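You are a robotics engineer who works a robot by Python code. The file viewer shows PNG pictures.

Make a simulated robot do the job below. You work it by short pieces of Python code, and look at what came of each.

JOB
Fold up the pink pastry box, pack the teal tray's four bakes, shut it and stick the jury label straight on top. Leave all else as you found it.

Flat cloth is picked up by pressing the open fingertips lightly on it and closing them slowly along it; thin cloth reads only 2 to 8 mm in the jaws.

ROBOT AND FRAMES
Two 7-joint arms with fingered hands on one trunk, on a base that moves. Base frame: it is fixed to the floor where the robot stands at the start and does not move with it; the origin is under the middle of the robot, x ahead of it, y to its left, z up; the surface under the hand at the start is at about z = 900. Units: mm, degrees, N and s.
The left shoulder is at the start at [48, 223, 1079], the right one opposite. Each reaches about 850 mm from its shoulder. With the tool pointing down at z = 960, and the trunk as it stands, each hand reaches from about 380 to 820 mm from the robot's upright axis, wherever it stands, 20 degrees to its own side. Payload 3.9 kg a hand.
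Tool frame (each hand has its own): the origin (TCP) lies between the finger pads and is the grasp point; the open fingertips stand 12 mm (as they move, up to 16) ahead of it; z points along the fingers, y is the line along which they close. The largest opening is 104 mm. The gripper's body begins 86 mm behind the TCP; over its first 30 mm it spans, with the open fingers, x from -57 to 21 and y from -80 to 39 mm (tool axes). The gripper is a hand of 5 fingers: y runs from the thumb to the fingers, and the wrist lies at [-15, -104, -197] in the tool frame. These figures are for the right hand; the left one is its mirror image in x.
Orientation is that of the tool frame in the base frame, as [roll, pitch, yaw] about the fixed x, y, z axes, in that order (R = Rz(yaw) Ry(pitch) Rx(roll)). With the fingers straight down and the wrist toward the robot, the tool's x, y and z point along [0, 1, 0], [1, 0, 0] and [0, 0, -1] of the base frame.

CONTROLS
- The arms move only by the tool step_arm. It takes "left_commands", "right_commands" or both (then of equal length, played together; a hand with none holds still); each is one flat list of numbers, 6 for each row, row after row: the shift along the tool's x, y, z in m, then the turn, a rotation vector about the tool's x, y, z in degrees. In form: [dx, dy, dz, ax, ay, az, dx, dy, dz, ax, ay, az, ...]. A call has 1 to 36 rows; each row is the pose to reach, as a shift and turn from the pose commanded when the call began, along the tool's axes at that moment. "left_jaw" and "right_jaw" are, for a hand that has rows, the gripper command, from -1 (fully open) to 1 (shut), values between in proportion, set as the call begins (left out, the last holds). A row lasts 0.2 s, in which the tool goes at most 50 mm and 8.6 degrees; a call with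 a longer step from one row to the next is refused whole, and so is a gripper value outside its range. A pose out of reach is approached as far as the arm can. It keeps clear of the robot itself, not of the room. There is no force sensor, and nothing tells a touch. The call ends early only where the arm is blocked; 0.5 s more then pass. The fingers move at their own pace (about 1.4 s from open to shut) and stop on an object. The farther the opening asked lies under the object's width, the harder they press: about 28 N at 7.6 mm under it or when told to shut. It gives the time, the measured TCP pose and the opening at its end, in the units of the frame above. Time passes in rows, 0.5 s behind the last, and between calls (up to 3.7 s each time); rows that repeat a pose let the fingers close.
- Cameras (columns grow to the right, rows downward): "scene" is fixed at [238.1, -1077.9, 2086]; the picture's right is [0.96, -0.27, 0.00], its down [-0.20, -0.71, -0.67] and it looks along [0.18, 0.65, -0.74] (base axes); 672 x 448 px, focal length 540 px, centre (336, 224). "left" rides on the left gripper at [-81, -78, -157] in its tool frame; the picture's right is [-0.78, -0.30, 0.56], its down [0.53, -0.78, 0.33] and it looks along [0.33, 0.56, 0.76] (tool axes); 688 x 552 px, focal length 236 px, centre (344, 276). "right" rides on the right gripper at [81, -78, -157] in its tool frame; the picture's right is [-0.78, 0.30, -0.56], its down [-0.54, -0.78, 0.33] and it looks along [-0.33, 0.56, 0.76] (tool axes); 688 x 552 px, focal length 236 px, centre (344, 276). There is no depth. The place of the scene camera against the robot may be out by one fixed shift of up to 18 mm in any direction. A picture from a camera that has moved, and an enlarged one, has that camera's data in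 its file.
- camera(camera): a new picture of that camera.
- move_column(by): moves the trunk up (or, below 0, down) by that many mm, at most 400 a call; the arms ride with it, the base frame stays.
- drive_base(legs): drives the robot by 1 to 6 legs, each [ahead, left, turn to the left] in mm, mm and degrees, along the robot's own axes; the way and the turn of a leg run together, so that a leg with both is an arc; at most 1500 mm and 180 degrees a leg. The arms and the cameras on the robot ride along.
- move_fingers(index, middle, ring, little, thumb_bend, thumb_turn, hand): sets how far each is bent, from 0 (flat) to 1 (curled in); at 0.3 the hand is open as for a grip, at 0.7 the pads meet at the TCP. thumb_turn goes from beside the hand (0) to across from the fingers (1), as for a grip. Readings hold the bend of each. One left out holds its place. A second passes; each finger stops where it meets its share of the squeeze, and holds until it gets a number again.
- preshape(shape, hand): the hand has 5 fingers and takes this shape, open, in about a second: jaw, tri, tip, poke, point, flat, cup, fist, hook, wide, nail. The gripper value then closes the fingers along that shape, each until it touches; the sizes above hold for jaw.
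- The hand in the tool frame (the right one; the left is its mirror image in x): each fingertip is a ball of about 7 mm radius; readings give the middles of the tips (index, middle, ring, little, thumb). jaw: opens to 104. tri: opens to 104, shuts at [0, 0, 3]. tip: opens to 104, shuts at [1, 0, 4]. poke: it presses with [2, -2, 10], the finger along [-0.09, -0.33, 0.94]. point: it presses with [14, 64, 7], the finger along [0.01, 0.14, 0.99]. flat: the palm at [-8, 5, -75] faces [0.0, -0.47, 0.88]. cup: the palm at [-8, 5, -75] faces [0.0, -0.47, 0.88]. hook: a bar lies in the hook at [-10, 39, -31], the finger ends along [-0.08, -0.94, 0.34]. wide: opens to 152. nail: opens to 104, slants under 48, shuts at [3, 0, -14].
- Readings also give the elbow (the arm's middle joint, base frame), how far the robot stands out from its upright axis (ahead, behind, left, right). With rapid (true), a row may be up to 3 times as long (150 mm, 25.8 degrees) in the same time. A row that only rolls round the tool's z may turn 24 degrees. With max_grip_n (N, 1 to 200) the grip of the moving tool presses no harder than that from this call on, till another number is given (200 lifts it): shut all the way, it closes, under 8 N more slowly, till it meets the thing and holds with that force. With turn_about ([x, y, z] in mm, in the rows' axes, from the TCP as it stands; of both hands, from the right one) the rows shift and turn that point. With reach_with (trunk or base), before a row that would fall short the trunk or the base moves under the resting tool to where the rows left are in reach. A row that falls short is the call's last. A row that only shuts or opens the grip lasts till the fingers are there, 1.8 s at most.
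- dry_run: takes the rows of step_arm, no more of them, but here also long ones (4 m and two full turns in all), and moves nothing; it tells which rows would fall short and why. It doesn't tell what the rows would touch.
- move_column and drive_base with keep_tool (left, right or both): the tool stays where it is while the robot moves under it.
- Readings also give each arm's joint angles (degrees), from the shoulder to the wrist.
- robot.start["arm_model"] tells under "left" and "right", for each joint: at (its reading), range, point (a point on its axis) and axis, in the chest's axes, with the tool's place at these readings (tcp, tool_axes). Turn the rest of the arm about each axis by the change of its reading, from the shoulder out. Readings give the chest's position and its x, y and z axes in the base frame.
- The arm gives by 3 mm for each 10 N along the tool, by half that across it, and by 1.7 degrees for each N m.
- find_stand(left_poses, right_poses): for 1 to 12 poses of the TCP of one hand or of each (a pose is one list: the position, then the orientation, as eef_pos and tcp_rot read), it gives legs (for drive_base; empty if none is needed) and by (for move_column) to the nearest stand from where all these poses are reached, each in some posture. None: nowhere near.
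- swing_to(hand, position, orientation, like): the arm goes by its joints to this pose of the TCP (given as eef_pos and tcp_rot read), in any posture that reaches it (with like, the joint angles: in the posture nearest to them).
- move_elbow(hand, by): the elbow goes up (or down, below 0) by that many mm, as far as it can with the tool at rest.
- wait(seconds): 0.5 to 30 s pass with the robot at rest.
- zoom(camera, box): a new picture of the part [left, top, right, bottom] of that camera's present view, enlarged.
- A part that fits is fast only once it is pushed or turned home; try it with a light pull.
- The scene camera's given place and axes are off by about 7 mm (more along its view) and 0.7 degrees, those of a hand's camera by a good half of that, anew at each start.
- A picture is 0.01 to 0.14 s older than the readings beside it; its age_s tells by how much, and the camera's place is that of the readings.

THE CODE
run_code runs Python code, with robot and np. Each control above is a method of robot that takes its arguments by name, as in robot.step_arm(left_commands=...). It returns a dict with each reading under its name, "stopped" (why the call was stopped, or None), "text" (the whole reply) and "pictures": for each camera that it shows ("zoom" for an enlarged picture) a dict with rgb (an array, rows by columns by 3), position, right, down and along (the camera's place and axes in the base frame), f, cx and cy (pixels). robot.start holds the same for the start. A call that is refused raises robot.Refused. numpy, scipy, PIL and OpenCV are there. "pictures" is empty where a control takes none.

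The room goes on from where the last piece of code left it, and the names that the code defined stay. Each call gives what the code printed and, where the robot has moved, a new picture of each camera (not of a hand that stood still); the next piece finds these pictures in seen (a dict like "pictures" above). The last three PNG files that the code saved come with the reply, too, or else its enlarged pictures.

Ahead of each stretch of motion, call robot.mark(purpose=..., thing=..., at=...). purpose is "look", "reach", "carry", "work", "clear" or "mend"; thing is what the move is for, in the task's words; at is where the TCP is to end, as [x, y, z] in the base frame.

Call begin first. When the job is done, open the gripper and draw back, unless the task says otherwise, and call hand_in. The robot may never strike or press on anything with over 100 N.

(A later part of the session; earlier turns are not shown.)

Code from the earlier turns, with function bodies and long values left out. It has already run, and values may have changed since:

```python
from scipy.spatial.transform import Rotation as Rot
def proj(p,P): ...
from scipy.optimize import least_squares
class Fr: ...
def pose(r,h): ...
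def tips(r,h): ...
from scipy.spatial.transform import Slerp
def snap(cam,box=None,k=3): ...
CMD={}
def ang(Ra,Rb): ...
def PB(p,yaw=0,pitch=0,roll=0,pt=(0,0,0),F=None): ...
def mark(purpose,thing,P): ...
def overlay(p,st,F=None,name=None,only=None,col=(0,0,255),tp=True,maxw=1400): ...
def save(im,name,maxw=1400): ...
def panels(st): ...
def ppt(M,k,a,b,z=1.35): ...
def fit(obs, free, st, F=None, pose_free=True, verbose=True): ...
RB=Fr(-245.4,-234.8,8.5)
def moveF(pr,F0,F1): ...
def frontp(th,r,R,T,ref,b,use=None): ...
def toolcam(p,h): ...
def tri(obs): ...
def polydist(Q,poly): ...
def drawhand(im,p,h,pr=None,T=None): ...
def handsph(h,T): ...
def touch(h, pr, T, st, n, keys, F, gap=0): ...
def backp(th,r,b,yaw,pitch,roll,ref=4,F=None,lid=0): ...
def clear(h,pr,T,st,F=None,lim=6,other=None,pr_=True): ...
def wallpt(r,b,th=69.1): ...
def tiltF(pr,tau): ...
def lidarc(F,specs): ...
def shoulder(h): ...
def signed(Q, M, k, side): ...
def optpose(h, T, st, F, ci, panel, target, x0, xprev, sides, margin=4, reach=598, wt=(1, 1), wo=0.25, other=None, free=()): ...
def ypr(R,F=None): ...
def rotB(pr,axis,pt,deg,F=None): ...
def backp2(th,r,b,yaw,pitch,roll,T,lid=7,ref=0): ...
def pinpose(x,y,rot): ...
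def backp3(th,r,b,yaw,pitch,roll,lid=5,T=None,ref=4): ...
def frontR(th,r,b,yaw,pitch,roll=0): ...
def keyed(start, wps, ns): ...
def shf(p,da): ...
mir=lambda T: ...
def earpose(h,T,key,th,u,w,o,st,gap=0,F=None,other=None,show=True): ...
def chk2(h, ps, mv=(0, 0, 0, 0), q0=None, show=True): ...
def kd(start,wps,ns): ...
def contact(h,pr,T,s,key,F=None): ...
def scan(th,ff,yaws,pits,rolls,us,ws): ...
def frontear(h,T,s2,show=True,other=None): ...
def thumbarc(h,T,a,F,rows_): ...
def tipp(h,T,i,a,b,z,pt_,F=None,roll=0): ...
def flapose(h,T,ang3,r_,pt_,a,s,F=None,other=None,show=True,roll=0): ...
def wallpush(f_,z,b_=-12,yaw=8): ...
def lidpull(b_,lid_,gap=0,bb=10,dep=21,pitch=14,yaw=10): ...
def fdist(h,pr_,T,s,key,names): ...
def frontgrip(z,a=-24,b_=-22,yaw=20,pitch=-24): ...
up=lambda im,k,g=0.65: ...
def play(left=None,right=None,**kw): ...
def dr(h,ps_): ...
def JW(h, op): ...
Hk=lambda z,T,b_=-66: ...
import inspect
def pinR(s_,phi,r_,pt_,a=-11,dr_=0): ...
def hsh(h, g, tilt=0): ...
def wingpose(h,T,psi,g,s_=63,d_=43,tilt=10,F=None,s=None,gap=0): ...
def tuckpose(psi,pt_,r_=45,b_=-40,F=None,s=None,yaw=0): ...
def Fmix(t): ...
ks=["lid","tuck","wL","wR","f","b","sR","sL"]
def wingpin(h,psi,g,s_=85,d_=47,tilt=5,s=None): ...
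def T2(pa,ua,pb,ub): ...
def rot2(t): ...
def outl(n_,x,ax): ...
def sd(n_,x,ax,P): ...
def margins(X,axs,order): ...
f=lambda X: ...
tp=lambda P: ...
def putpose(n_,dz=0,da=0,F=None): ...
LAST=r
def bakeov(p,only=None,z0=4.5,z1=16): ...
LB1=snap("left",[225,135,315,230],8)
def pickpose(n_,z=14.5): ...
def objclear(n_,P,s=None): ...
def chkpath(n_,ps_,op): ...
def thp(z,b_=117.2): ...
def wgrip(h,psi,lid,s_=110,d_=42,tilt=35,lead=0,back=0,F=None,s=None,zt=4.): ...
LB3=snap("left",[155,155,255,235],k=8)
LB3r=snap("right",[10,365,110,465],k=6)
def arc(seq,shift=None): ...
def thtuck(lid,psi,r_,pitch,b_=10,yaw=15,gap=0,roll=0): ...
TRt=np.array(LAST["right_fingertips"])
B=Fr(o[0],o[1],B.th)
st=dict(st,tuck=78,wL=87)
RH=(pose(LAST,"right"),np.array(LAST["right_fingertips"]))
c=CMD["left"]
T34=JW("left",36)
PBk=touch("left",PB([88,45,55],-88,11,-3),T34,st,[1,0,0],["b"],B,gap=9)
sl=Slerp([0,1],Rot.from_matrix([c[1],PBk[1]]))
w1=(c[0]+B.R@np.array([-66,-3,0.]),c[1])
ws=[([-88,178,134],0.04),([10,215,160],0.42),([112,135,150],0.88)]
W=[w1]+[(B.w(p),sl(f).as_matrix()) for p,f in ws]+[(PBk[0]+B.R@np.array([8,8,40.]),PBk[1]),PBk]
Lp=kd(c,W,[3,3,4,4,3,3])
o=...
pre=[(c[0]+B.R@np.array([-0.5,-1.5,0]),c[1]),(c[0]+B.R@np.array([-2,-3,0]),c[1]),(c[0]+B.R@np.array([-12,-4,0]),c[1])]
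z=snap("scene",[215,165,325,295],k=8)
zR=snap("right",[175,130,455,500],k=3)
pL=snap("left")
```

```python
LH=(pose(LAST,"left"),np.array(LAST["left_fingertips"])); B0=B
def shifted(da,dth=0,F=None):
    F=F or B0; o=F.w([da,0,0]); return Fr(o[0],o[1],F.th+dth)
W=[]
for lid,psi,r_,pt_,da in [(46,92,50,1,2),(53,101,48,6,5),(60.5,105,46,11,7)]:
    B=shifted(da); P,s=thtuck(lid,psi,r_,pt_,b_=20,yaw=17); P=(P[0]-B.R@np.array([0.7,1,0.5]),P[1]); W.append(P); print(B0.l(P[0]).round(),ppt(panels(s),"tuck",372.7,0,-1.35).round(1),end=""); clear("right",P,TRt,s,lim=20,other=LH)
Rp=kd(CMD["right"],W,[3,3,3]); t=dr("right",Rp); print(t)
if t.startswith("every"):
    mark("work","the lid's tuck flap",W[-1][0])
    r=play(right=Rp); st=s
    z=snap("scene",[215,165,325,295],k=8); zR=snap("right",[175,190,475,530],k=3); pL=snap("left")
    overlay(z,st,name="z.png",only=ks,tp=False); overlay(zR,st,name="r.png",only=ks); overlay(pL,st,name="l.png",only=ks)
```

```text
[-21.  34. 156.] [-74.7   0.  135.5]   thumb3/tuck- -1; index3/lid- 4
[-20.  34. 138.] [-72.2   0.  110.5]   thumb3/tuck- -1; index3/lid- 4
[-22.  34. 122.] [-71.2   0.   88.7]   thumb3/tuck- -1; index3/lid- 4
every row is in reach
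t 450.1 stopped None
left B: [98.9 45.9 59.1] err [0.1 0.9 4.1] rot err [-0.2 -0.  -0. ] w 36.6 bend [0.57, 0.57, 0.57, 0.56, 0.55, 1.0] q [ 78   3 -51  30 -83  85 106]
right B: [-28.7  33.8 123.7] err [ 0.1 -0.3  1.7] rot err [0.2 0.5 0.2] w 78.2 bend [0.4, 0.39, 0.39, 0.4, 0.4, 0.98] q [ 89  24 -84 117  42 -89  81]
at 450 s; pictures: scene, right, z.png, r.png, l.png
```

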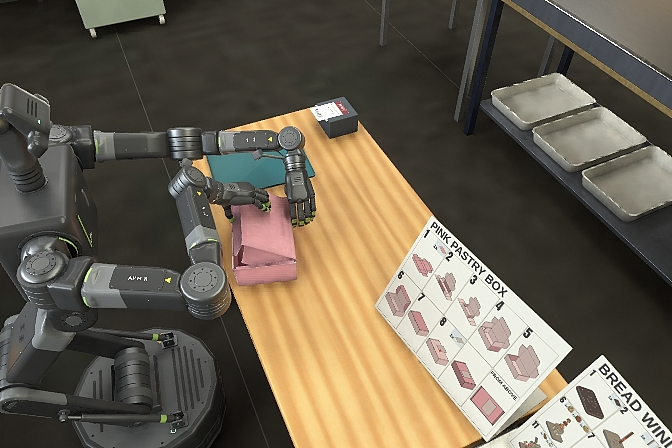

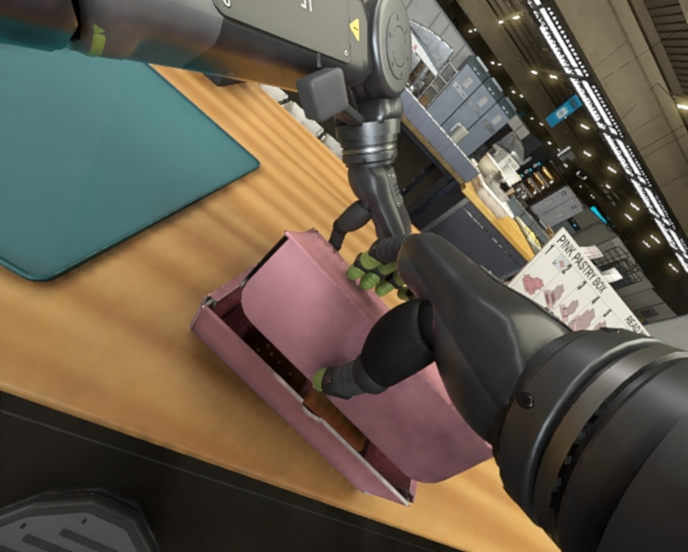

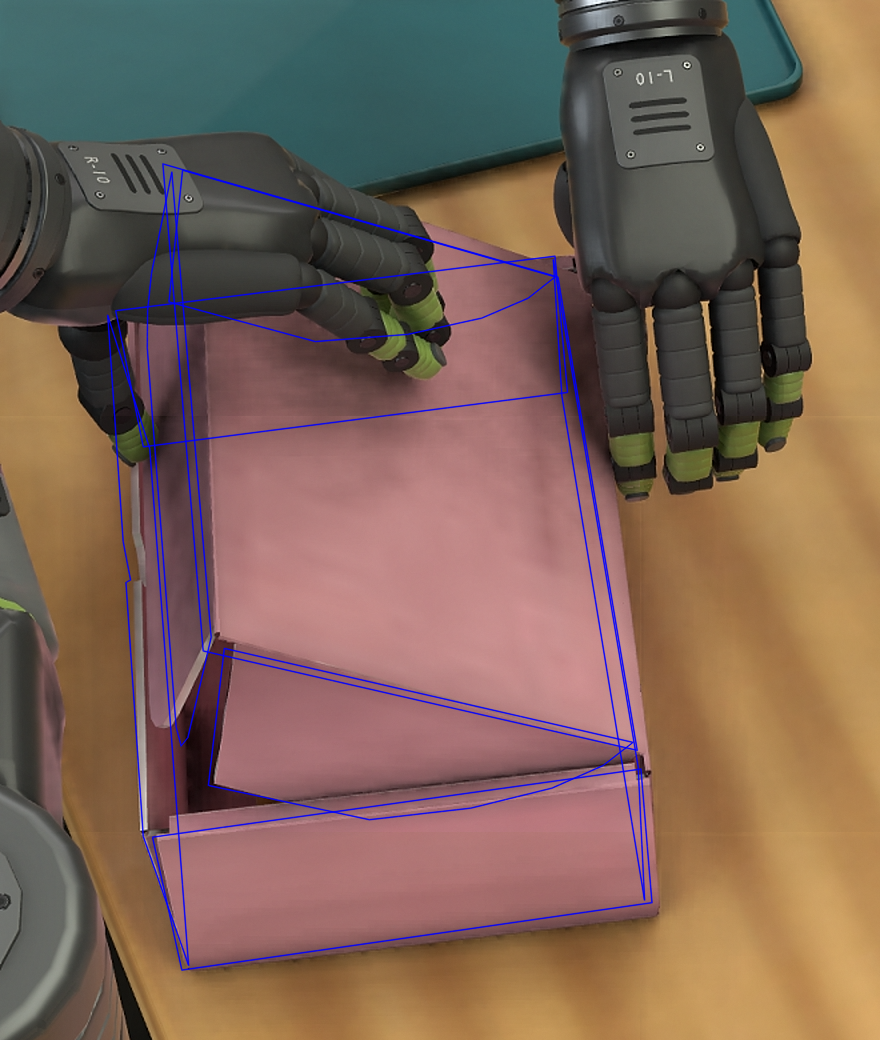

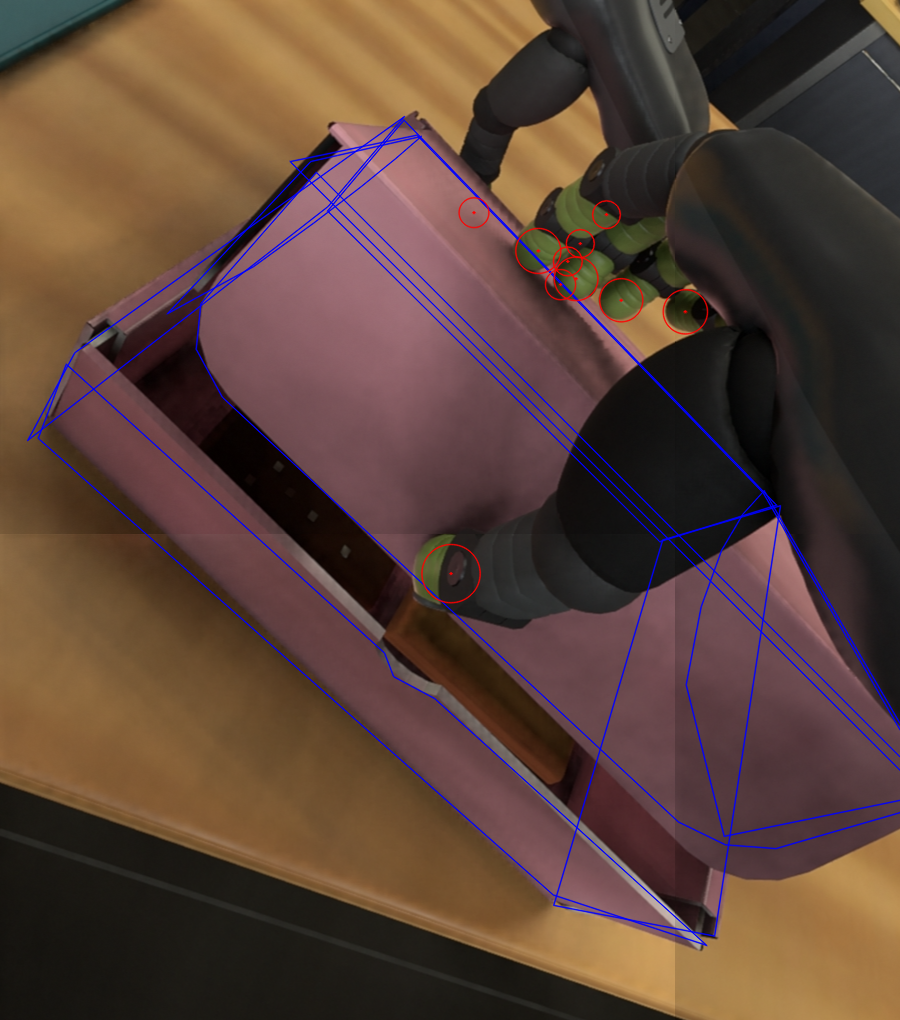

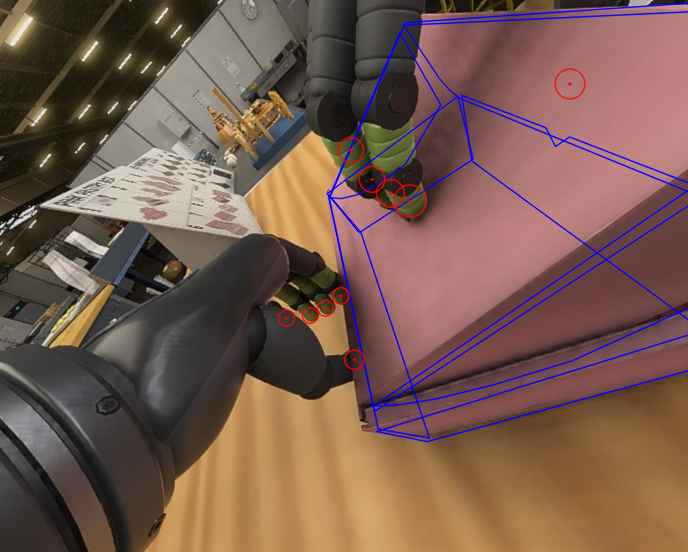

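```python
obs=[(z,(187,968),"sR",-80,-124,-1.35),(z,(659,915),"sR",80,-124,-1.35),(z,(158,842),"sR",-80,-197,-1.35),(z,(648,778),"sR",80,-197,-1.35),(z,(215,783),"wR",277.4,-176,-1.35),(z,(217,637),"lid",306.7,-112.5,0),(z,(133,580),"f",-151.7,-9.5,-1.35),(z,(142,832),"f",-151.7,-120.6,-1.35),
(zR,(332,125),"lid",306.7,112.5,-1),(zR,(222,395),"tuck",373,88,-1.35),(zR,(735,875),"tuck",373,-88,-1.35),(zR,(415,113),"sL",80,197,-1.35),(zR,(88,325),"sL",-80,197,-1.35),(zR,(80,347),"f",-151.7,120.6,-1.35),(zR,(700,948),"f",-151.7,-120.6,-1.35),(zR,(383,642),"f",-151.7,9.5,-1.35),(pL,(362,427),"sL",80,197,-1.35)]
s2,B3=fit(obs,["lid","tuck","wR","b","f"],st)
overlay(z,s2,F=B3,name="z.png",only=ks,tp=False); overlay(zR,s2,F=B3,name="r.png",only=ks); overlay(pL,s2,F=B3,name="l.png",only=ks)
for h,n_ in (("right","tuck"),("right","lid"),("left","b")):
    Tp=B3.l(tips(LAST,h)); M=panels(s2)[n_]; print(h,n_,np.round((Tp-M[:3,3])@M[:3,:3],1).tolist())
M=panels(s2); print("tip",ppt(M,"tuck",372.7,0,-1.35).round(1),"front inner top",ppt(M,"f",-151.7,20,1.35).round(1))
```

```text
pose [307.5 -82.6] -6.41 {'lid': 56.2, 'tuck': 93.0, 'wR': 86.8, 'b': 89.6, 'f': 86.1} res [-0.   2.1 -0.1  0.2 -0.   0.1  0.   1.6 -1.2  0.1  1.1 -2.  -0.4  0.4 -0.2  1.3  3.2 -2.5 -0.9  0.4 -5.6  1.  -0.2 -0.6  0.8  0.6  0.6  1.1  1.4 -0.2  1.4  0.5  0.7
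  3.3]
right tuck [[303.3, 54.9, 63.7], [301.3, 39.4, 69.3], [295.6, 23.9, 71.4], [282.7, 8.8, 66.2], [363.6, 19.3, -1.4]]
right lid [[242.2, 54.9, -5.8], [236.7, 39.4, -8.1], [234.9, 23.9, -13.9], [240.8, 8.8, -26.4], [304.0, 19.3, 57.9]]
left b [[138.8, 23.4, -9.3], [137.9, 26.7, -26.8], [139.3, 27.2, -42.5], [151.8, 28.1, -58.6], [128.3, 74.9, -12.1]]
tip [-83.7   0.  104. ] front inner top [-82.7  20.   74. ]
at 450 s; pictures: z.png, r.png, l.png
```

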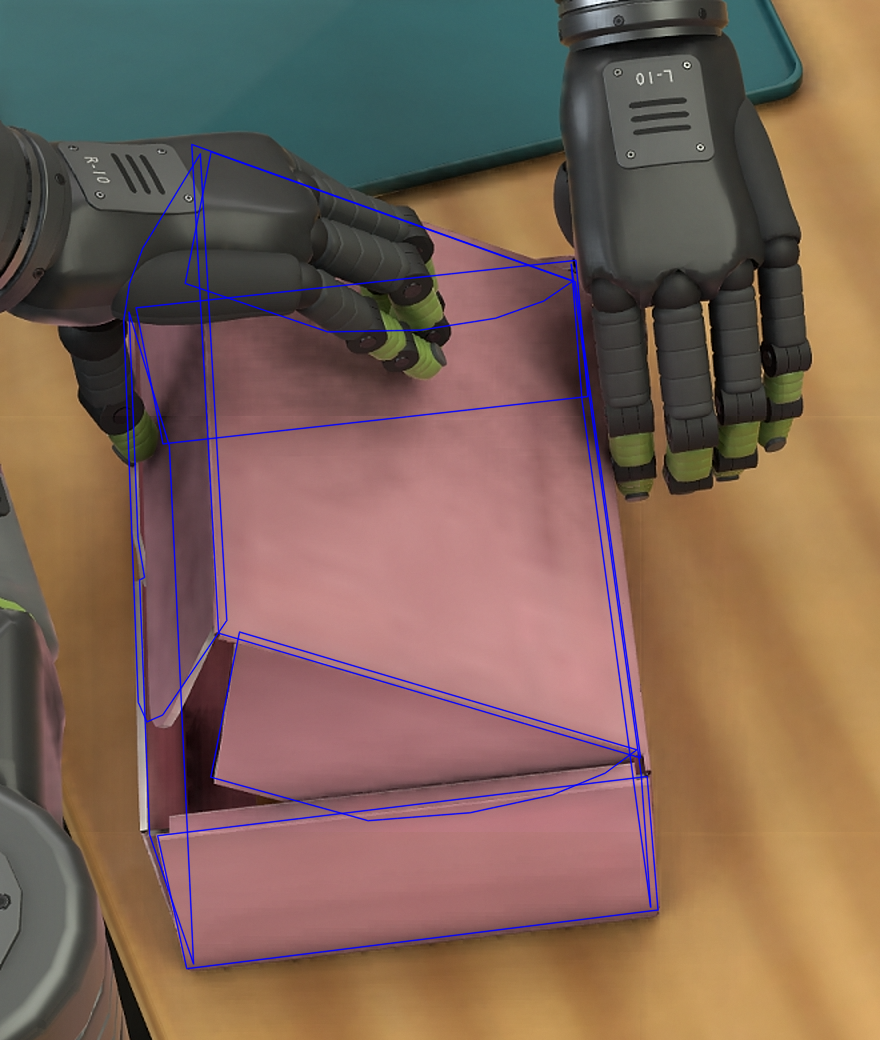

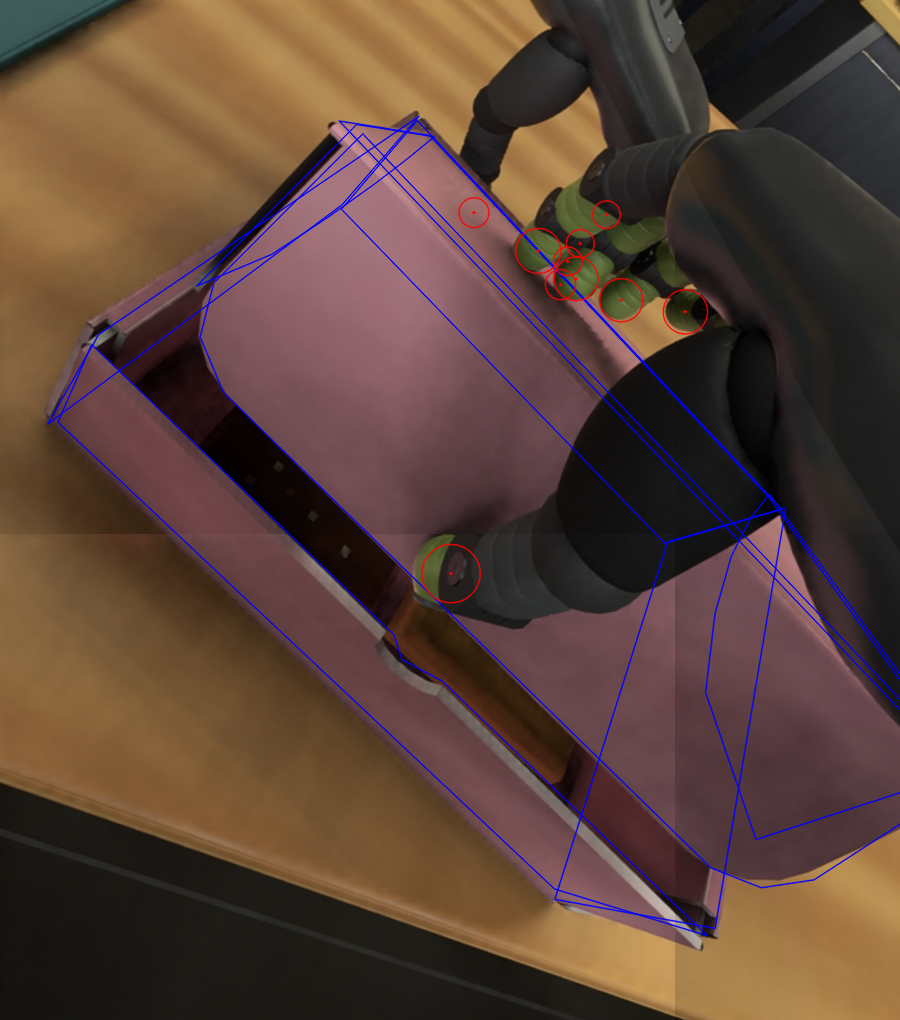

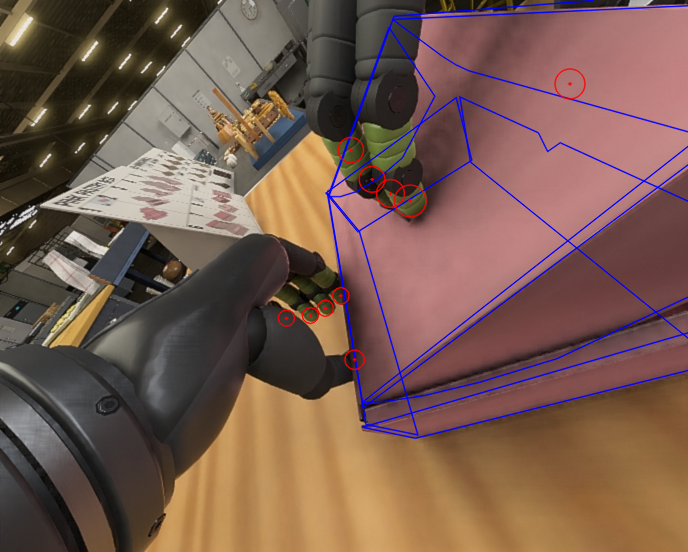

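```python
B=B3; st=dict(s2,lid=57.7,tuck=98,wR=88); TRt=np.array(LAST["right_fingertips"])
Tp=B.l(tips(LAST,"right")); print(Tp.round(1)); print(ypr(B.R.T@pose(LAST,"right")[1]) if 'ypr' in globals() else "")
from scipy.optimize import brentq
YW=17+1.35
def lidpose(th,ta,tz,gap=8.0,yaw=YW,b_=19.3):
    s=dict(st,lid=180-st["b"]-th); M=panels(s)["lid"]
    def f(p):
        P=PB([ta,b_,tz],yaw,p,0,pt=TRt[4]); Q=(B.l(P[0]+TRt[:4]@P[1].T)-M[:3,3])@M[:3,:3]; return -Q[:,2].max()-gap
    p=brentq(f,-40,40); return PB([ta,b_,tz],yaw,p,0,pt=TRt[4]),s,p
e=B.R@np.array([0.1,-0.3,1.7]); W=[]
for th,ta,tz in [(28,-78,104),(23,-78,95),(16,-81,89)]:
    P,s,p=lidpose(th,ta,tz); M=panels(s); h_=ppt(M,"tuck",305.7,0,0); v=np.array([ta,tz])-h_[[0,2]]
    al=np.degrees(np.arctan2(-v[0],-v[1])-np.arcsin(8.4/np.linalg.norm(v))); s["tuck"]=th+90-al
    print(th,round(p,1),"psi",round(s["tuck"],1),"r",round(np.linalg.norm(v),1),"tip",ppt(panels(s),"tuck",372.7,0,-1.35).round(1),B.l(P[0]).round(),end=""); clear("right",P,TRt,s,lim=15,other=LH); W.append((P[0]-e,P[1]))
Rp=kd(CMD["right"],W,[2,2,3]); t=dr("right",Rp); print(t)
if t.startswith("every"):
    mark("work","the box's lid",W[-1][0])
    r=play(right=Rp); st=s
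    z=snap("scene",[215,175,325,295],k=8); zR=snap("right",[175,190,475,530],k=3)
    save(z["rgb"],"z.png"); overlay(zR,st,name="r.png",only=ks)
```

```text
[[  7.9  54.9 129.7]
 [ 13.8  39.4 128.5]
 [ 18.5  23.9 132.3]
 [ 20.7   8.8 146. ]
 [-79.   19.3 111.9]]
[24.9 10.6  0.3]
28 9.8 psi 101.2 r 47.5 tip [-77.1   0.   82.6] [-33.  35. 115.]   thumb3/tuck- -1; index3/lid- -0
23 10.5 psi 102.6 r 42.3 tip [-75.7   0.   68.6] [-33.  35. 107.]   thumb3/tuck- -2; index3/lid- -0; thumb3/f+ 12
16 8.4 psi 97.7 r 30.2 tip [-79.5   0.   50.4] [-36.  35.  99.]   thumb3/tuck- -2; index3/lid- -0; thumb3/f+ 6
every row is in reach
t 452.2 stopped None
left B: [92.9 49.8 59. ] err [-0.4  0.9  4. ] rot err [-0.2  0.1 -0. ] w 36.6 bend [0.56, 0.57, 0.57, 0.56, 0.55, 1.0] q [ 78   3 -51  30 -83  85 106]
right B: [-34.9  36.7 102.9] err [0.8 1.7 5.6] rot err [ 0.8 -0.8  0.2] w 79.0 bend [0.4, 0.4, 0.43, 0.44, 0.4, 0.98] q [ 86  24 -84 116  41 -88  81]
at 452 s; pictures: scene, right, z.png, r.png
```

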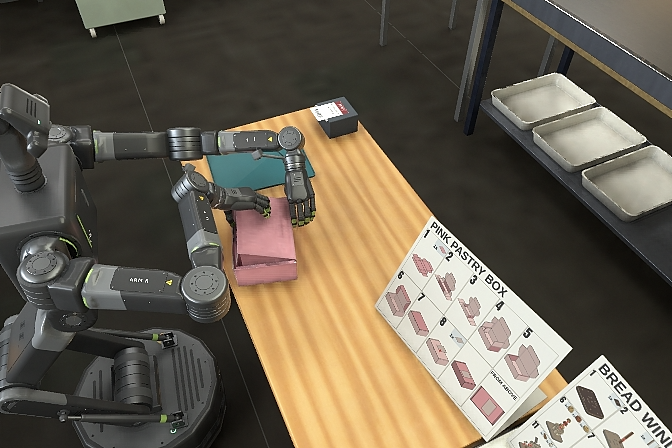

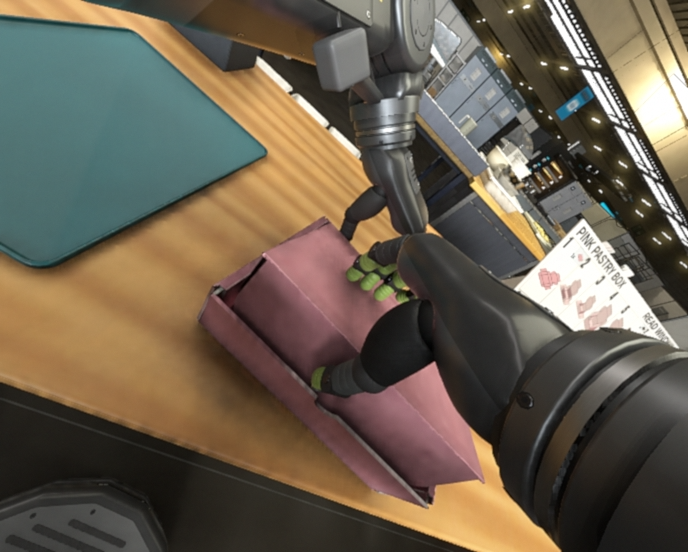

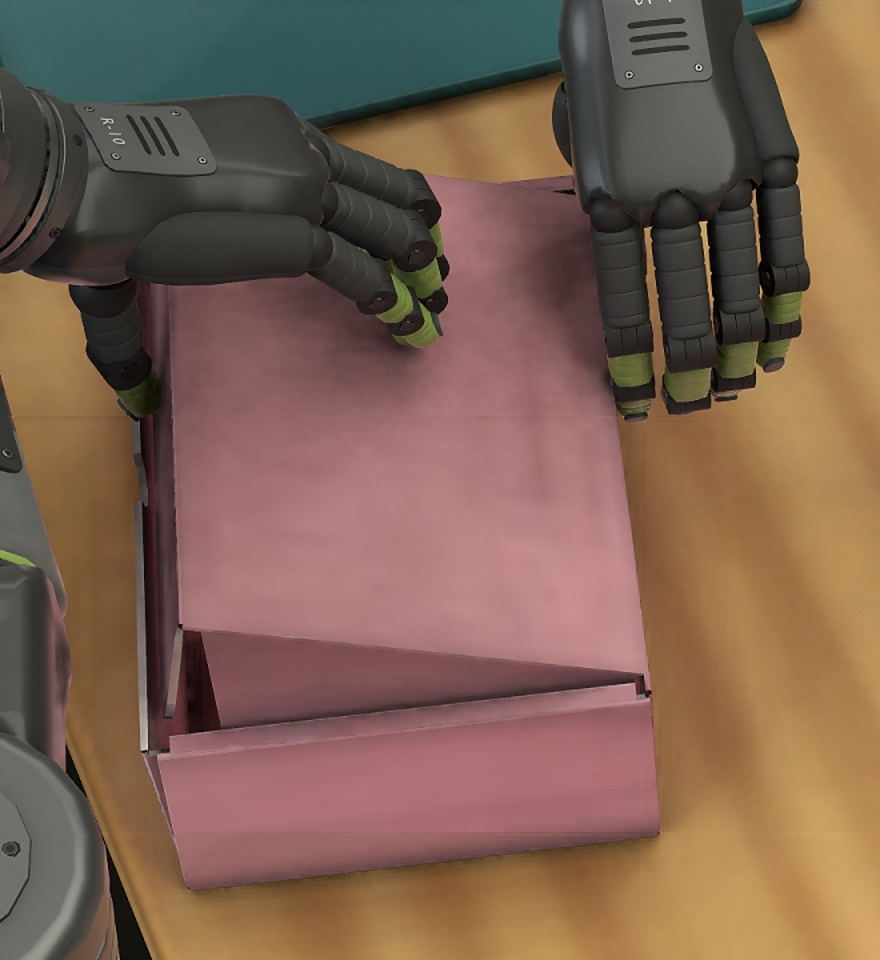

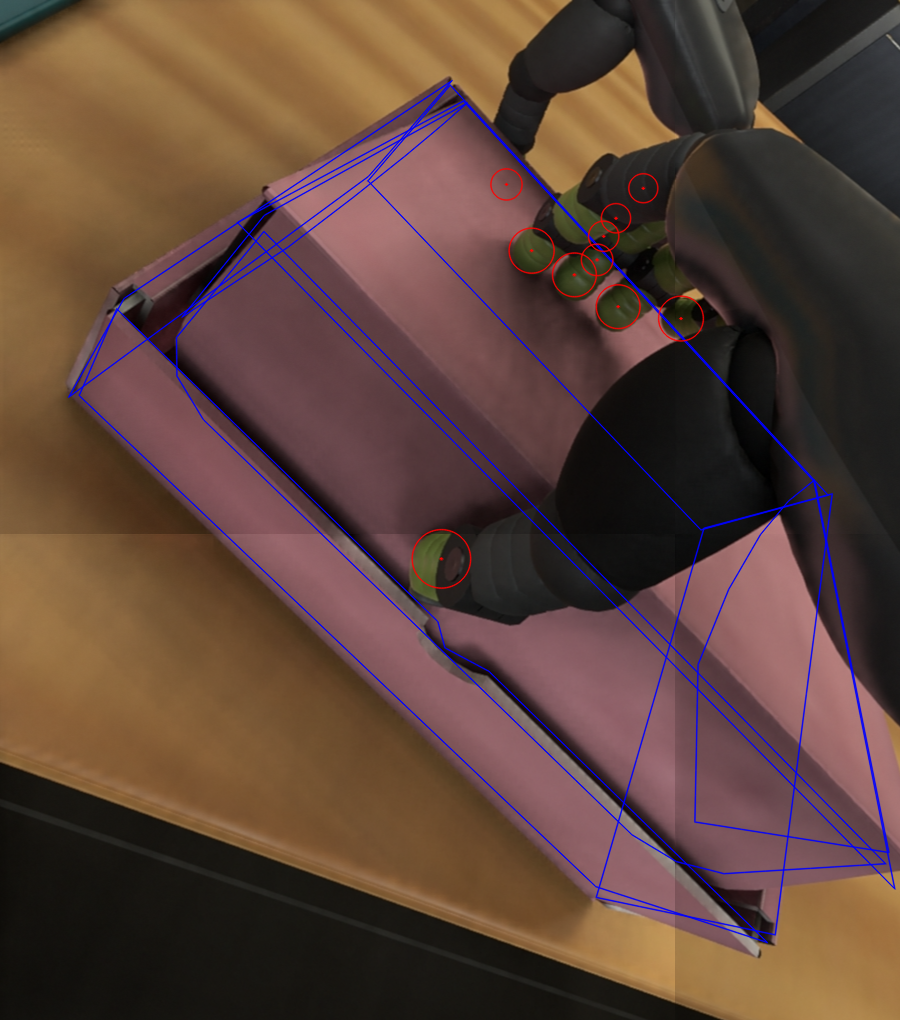

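```python
z3=snap("scene",[226,250,246,275],k=24); save(up(z3["rgb"],1.5,0.7),"z3.png")
z4=snap("right",[200,250,290,340],k=9); save(up(z4["rgb"],1,0.55),"z4.png")
obs=[(z,(189,888),"sR",-80,-124,-1.35),(z,(660,834),"sR",80,-124,-1.35),(z,(160,760),"sR",-80,-197,-1.35),(z,(650,698),"sR",80,-197,-1.35),(z,(181,627),"lid",306.7,-112.5,0),(z,(143,751),"f",-151.7,-120.6,-1.35),
(zR,(267,190),"lid",306.7,112.5,-1),(zR,(450,77),"sL",80,197,-1.35),(zR,(112,290),"sL",-80,197,-1.35),(zR,(106,312),"f",-151.7,120.6,-1.35),(zR,(758,955),"f",-151.7,-120.6,-1.35)]
s2,B4=fit(obs,["lid","b","f"],st)
Tp=B4.l(tips(LAST,"right")); print(Tp.round(1)); M=panels(s2); print("theta",180-s2["b"]-s2["lid"],"tuck hinge",ppt(M,"tuck",305.7,0,0)); print(((Tp-M["lid"][:3,3])@M["lid"][:3,:3]).round(1))
```

```text
pose [308.2 -81.8] -6.46 {'lid': 72.0, 'b': 89.0, 'f': 85.6} res [-0.3  1.3 -0.  -0.2 -0.2 -0.1 -0.3  0.9 -0.1  0.7 -0.6  0.9 -0.3 -1.  -1.2 -1.4  0.8 -1.  -0.3  0.1  1.3 -0.7]
[[  5.7  56.2 106.1]
 [ 12.3  40.6 106.7]
 [ 13.3  23.7 110.2]
 [ 16.2   8.9 122.9]
 [-80.1  23.4  92.1]]
theta 18.994856730518222 tuck hinge [-65.3   0.  124.2]
[[232.7  56.2  -6.1]
 [226.6  40.6  -8.8]
 [226.8  23.7 -12.4]
 [228.2   8.9 -25.4]
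 [309.2  23.4  35.1]]
at 452 s; pictures: z3.png, z4.png
```

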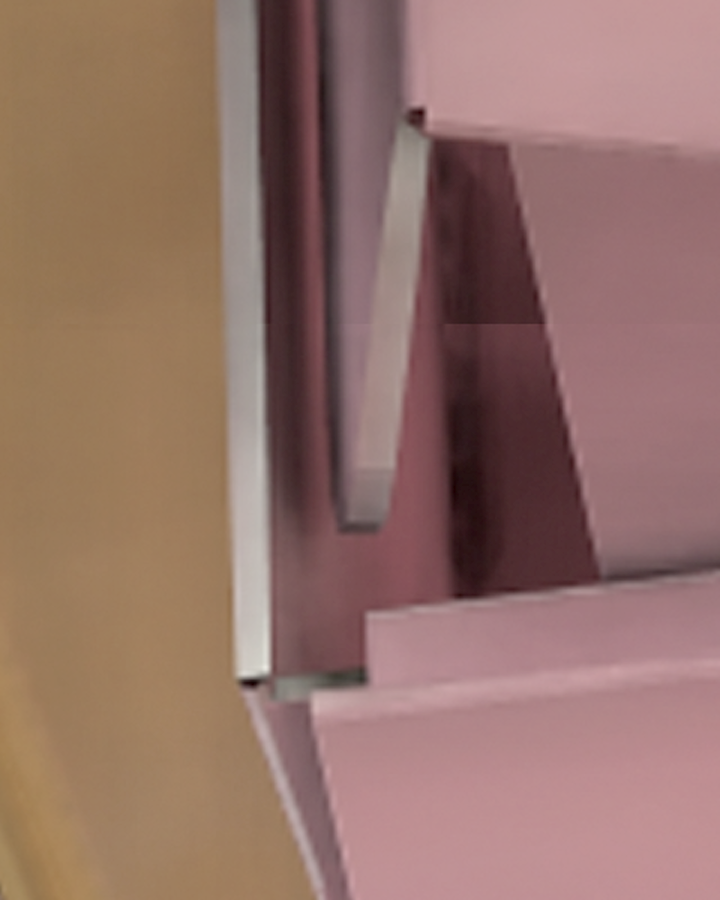

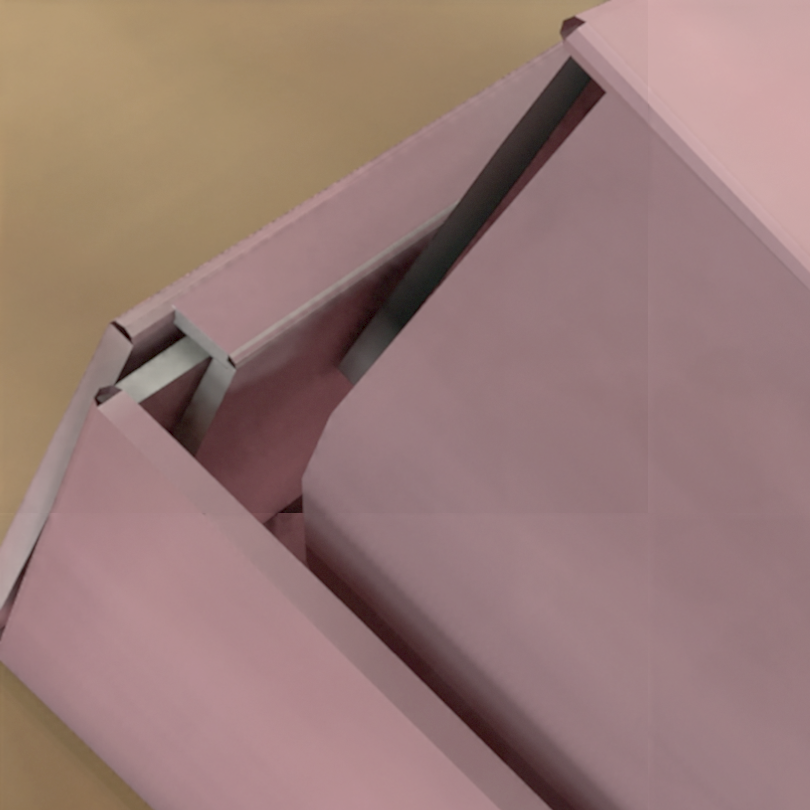

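```python
B=B4; st=dict(s2,tuck=98); TRt=np.array(LAST["right_fingertips"])
def idxpose(th,s_,pitch,dz=0,yaw=YW,b_=56):
    s=dict(st,lid=180-st["b"]-th); p=ppt(panels(s),"lid",151.7+s_,b_,-8.0)+[0,0,dz]; return PB(p,yaw,pitch,0,pt=TRt[0]),s
W=[]
for th,s_,p,dz in [(15,84,4,-3.5),(7,85,-3,-3.5),(-0.5,85,-9,-3.5)]:
    P,s=idxpose(th,s_,p,dz); W.append(P); s["tuck"]=90+th*0.35; print(B.l(P[0]+TRt@P[1].T).round().tolist(),end=""); clear("right",P,TRt,s,lim=12,other=LH)
Rp=kd(CMD["right"],W,[2,3,3]); t=dr("right",Rp); print(t)
if t.startswith("every"):
    mark("work","the box's lid",W[-1][0])
    r=play(right=Rp); st=dict(s,lid=180-st["b"],tuck=88)
    z=snap("scene",[215,175,325,295],k=8); zR=snap("right",[175,190,475,530],k=3); pL=snap("left")
    save(z["rgb"],"z.png"); overlay(zR,st,name="r.png",only=ks); overlay(pL,st,name="l.png",only=ks)
```

```text
[[1.0, 56.0, 100.0], [8.0, 40.0, 101.0], [9.0, 24.0, 105.0], [13.0, 9.0, 118.0], [-85.0, 23.0, 95.0]]   index3/lid- -4; thumb3/tuck- 4; thumb3/f+ 11
[[-3.0, 56.0, 89.0], [4.0, 40.0, 89.0], [5.0, 24.0, 94.0], [11.0, 10.0, 107.0], [-90.0, 23.0, 95.0]]   index3/lid- -4; thumb3/tuck- 8; thumb3/f- 12
[[-5.0, 56.0, 78.0], [2.0, 40.0, 78.0], [4.0, 24.0, 83.0], [11.0, 11.0, 96.0], [-90.0, 23.0, 93.0]]   index3/lid- -4; thumb3/f- 11
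every row is in reach
t 454.2 stopped None
left B: [93.  49.2 58.7] err [0.3 1.2 3.7] rot err [-0.2 -0.1 -0. ] w 36.2 bend [0.56, 0.57, 0.57, 0.56, 0.55, 1.0] q [ 78   4 -51  31 -83  85 106]
right B: [-42.6  36.2  93.4] err [2.2 0.1 4.2] rot err [ 0.2 -0.5 -0.3] w 81.1 bend [0.39, 0.38, 0.39, 0.42, 0.39, 0.99] q [ 87  20 -80 104  60 -90  72]
at 454 s; pictures: scene, right, z.png, r.png, l.png
```

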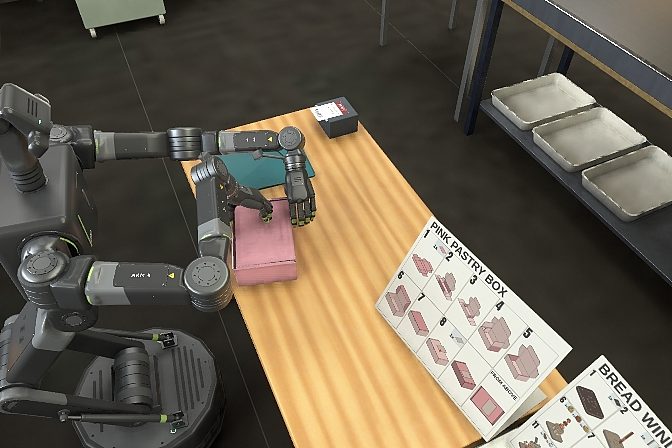

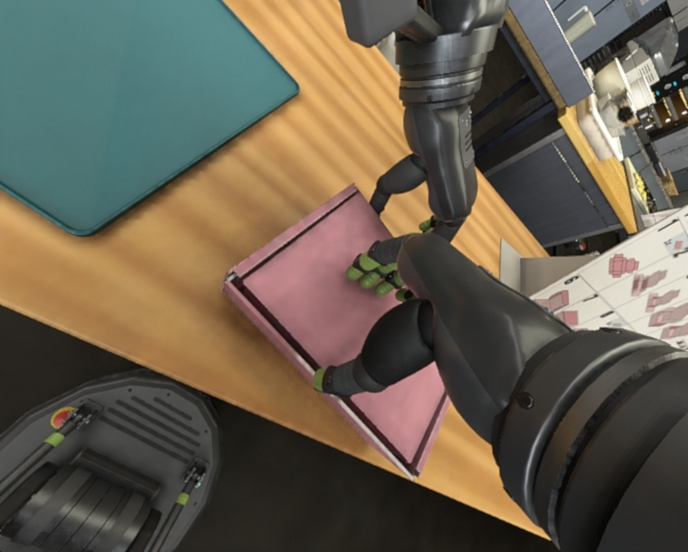

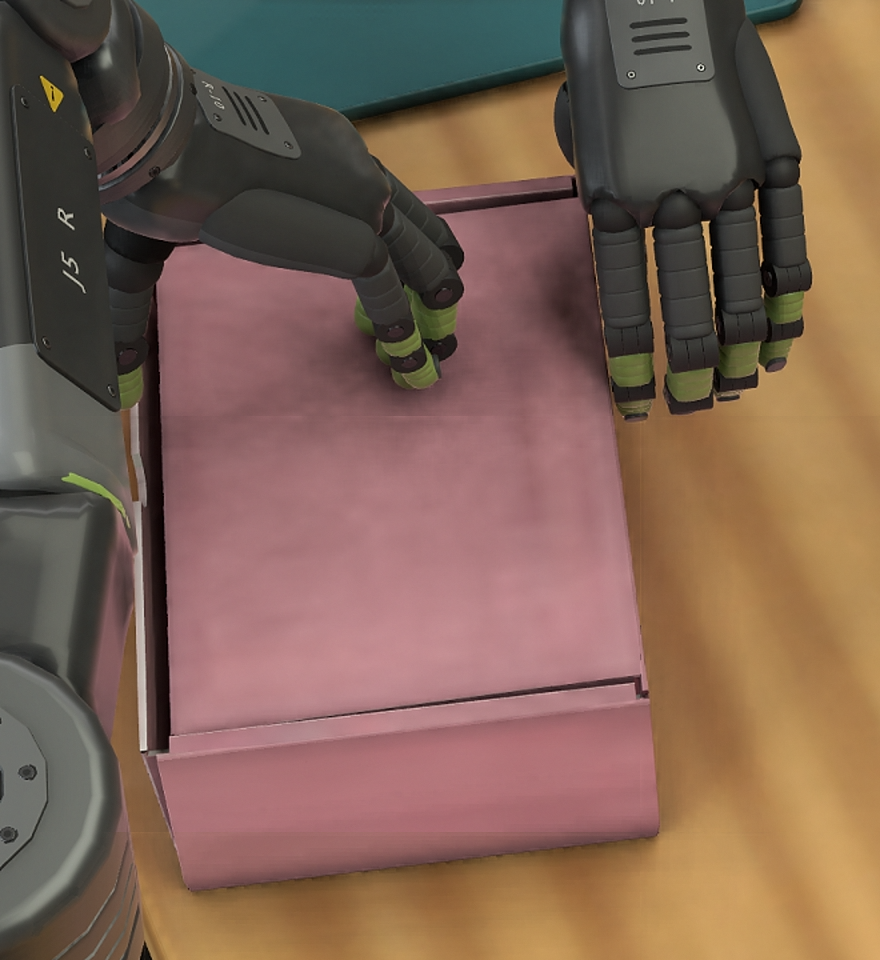

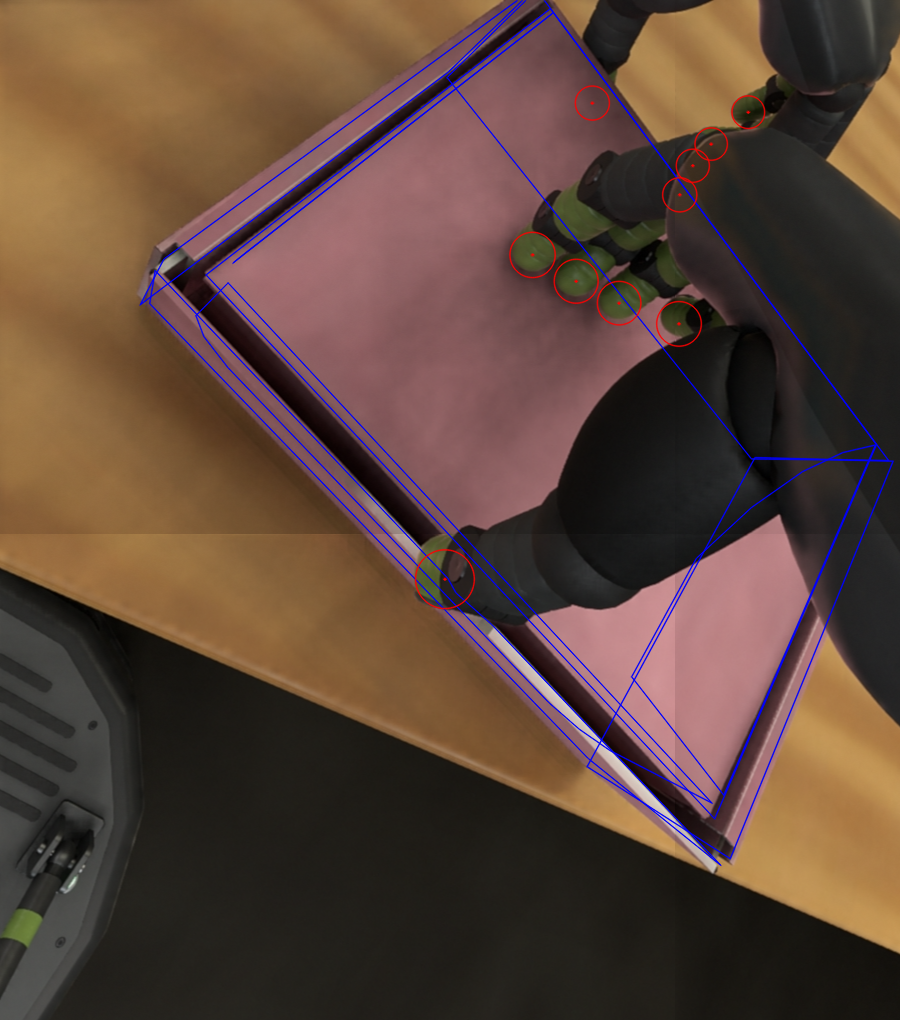

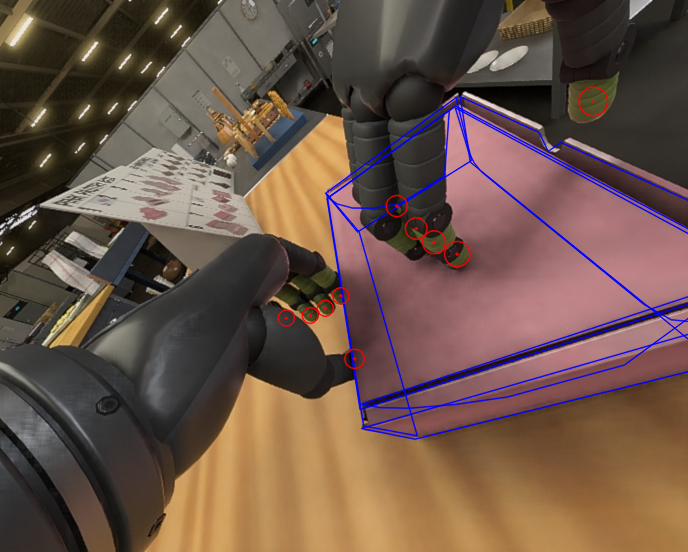

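```python
LBs=snap("scene",[305,90,365,142],k=16); save(LBs["rgb"],"lbs.png"); save(LB1["rgb"],"lb1.png"); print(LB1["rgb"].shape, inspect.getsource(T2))
print(RB.l(B.w([[-80,-125,0],[-80,125,0],[0,0,0]])))
```

```text
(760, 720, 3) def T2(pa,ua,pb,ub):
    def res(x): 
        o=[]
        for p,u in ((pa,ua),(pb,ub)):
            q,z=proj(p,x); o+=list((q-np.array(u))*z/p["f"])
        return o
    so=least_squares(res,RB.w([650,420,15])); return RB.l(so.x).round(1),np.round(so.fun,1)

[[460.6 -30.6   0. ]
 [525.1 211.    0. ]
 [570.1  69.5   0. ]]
at 454 s; pictures: lbs.png, lb1.png
```

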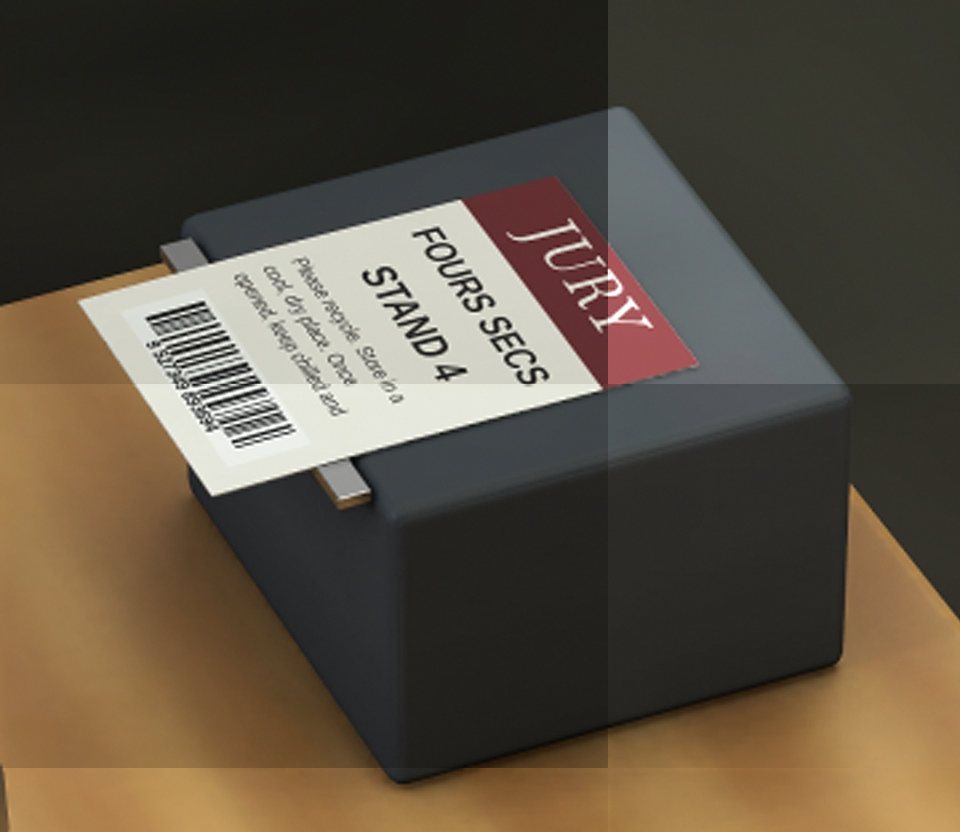

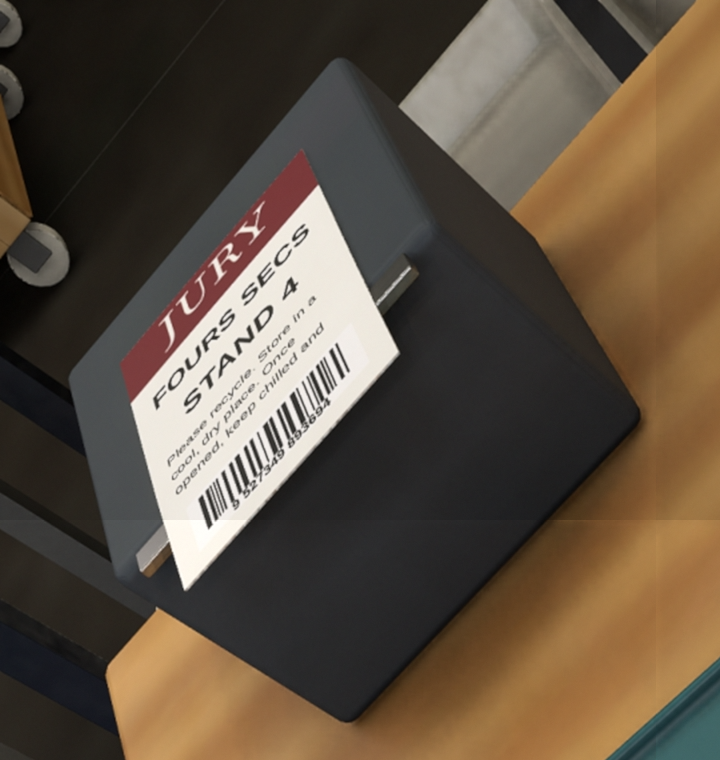

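```python
def TN(obs):
    def res(x):
        o=[]
        for p,u in obs:
            q,z=proj(p,x); o+=list((q-np.array(u))*z/p["f"])
        return o
    so=least_squares(res,RB.w([950,480,80])); return so.x,np.round(so.fun,1)
LP={"FL":[(LBs,(557,175)),(LB1,(121,362)),(LB3,(319,102)),(LB3r,(225,268))],
"FR":[(LBs,(698,366)),(LB1,(301,149)),(LB3,(624,210)),(LB3r,(403,129))],
"NR":[(LBs,(213,496)),(LB1,(399,354)),(LB3,(446,425))],
"NL":[(LBs,(78,301)),(LB1,(185,589)),(LB3,(72,304))],
"peelL":[(LBs,(160,246)),(LB1,(139,572)),(LB3,(75,240))],
"peelR":[(LBs,(337,501)),(LB1,(414,268)),(LB3,(545,390))],
"botNR":[(LBs,(399,782)),(LB1,(640,418)),(LB3,(583,618))],
"topNR":[(LBs,(397,520)),(LB1,(434,233)),(LB3,(597,392))]}
LX={}
for k,v in LP.items():
    x,e=TN(v); LX[k]=x; print(k,x.round(1),RB.l(x).round(1),e)
for a,b in (("FL","FR"),("NL","NR"),("NL","FL"),("NR","FR")):
    d=LX[b]-LX[a]; print(a,b,np.linalg.norm(d).round(1),np.degrees(np.arctan2(d[1],d[0])).round(1),d[2].round(1))
print(LAST["robot x, y, heading"],shoulder("left"),shoulder("right"))
```

```text
FL [682.5 456.4 974.6] [1019.9  546.5   74.6] [ 0.8 -0.7  1.6  0.9  1.1 -0.2 -1.   0.7]
FR [692.6 380.7 974.9] [1018.7  470.1   74.9] [ 0.6 -1.   1.8  0.7  0.6  0.1 -1.1  0.1]
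NR [579.7 364.  974.1] [904.5 470.2  74.1] [-0.1 -0.6  1.2  0.1 -0.1 -0.6]
NL [568.1 438.9 974.6] [904.1 546.1  74.6] [-0.3 -0.9  1.2  0.4  0.4 -0.6]
peelL [590.2 454.3 974.3] [928.3 558.   74.3] [-0.4 -0.8  1.7  0.3  0.2 -1.1]
peelR [604.8 355.1 974.4] [928.  457.7  74.4] [ 0.1 -0.6  0.7 -0.2 -0.3  0.1]
botNR [616.3 348.8 901.2] [938.5 449.9   1.2] [-0.  -0.5  1.1  0.2 -0.2 -0.6]
topNR [616.3 348.9 971.6] [938.5 449.9  71.6] [ 0.1 -0.5  1.2 -0.4 -0.7 -0.2]
FL FR 76.3 -82.4 0.4
NL NR 75.9 -81.2 -0.5
NL FL 115.8 8.7 -0.0
NR FR 114.2 8.4 0.8
[-187.9, -66.6, 1.9] [-176.1  158.1 1183.7] [-159.6 -287.6 1183.2]
at 454 s; pictures: none, as the robot has not moved
```

```python
zc=snap("scene",[420,325,520,440],k=9); save(zc["rgb"],"zc.png")
zc2=snap("scene",[462,378,512,432],k=18); save(zc2["rgb"],"zc2.png")
```

```text
at 454 s; pictures: zc.png, zc2.png
```

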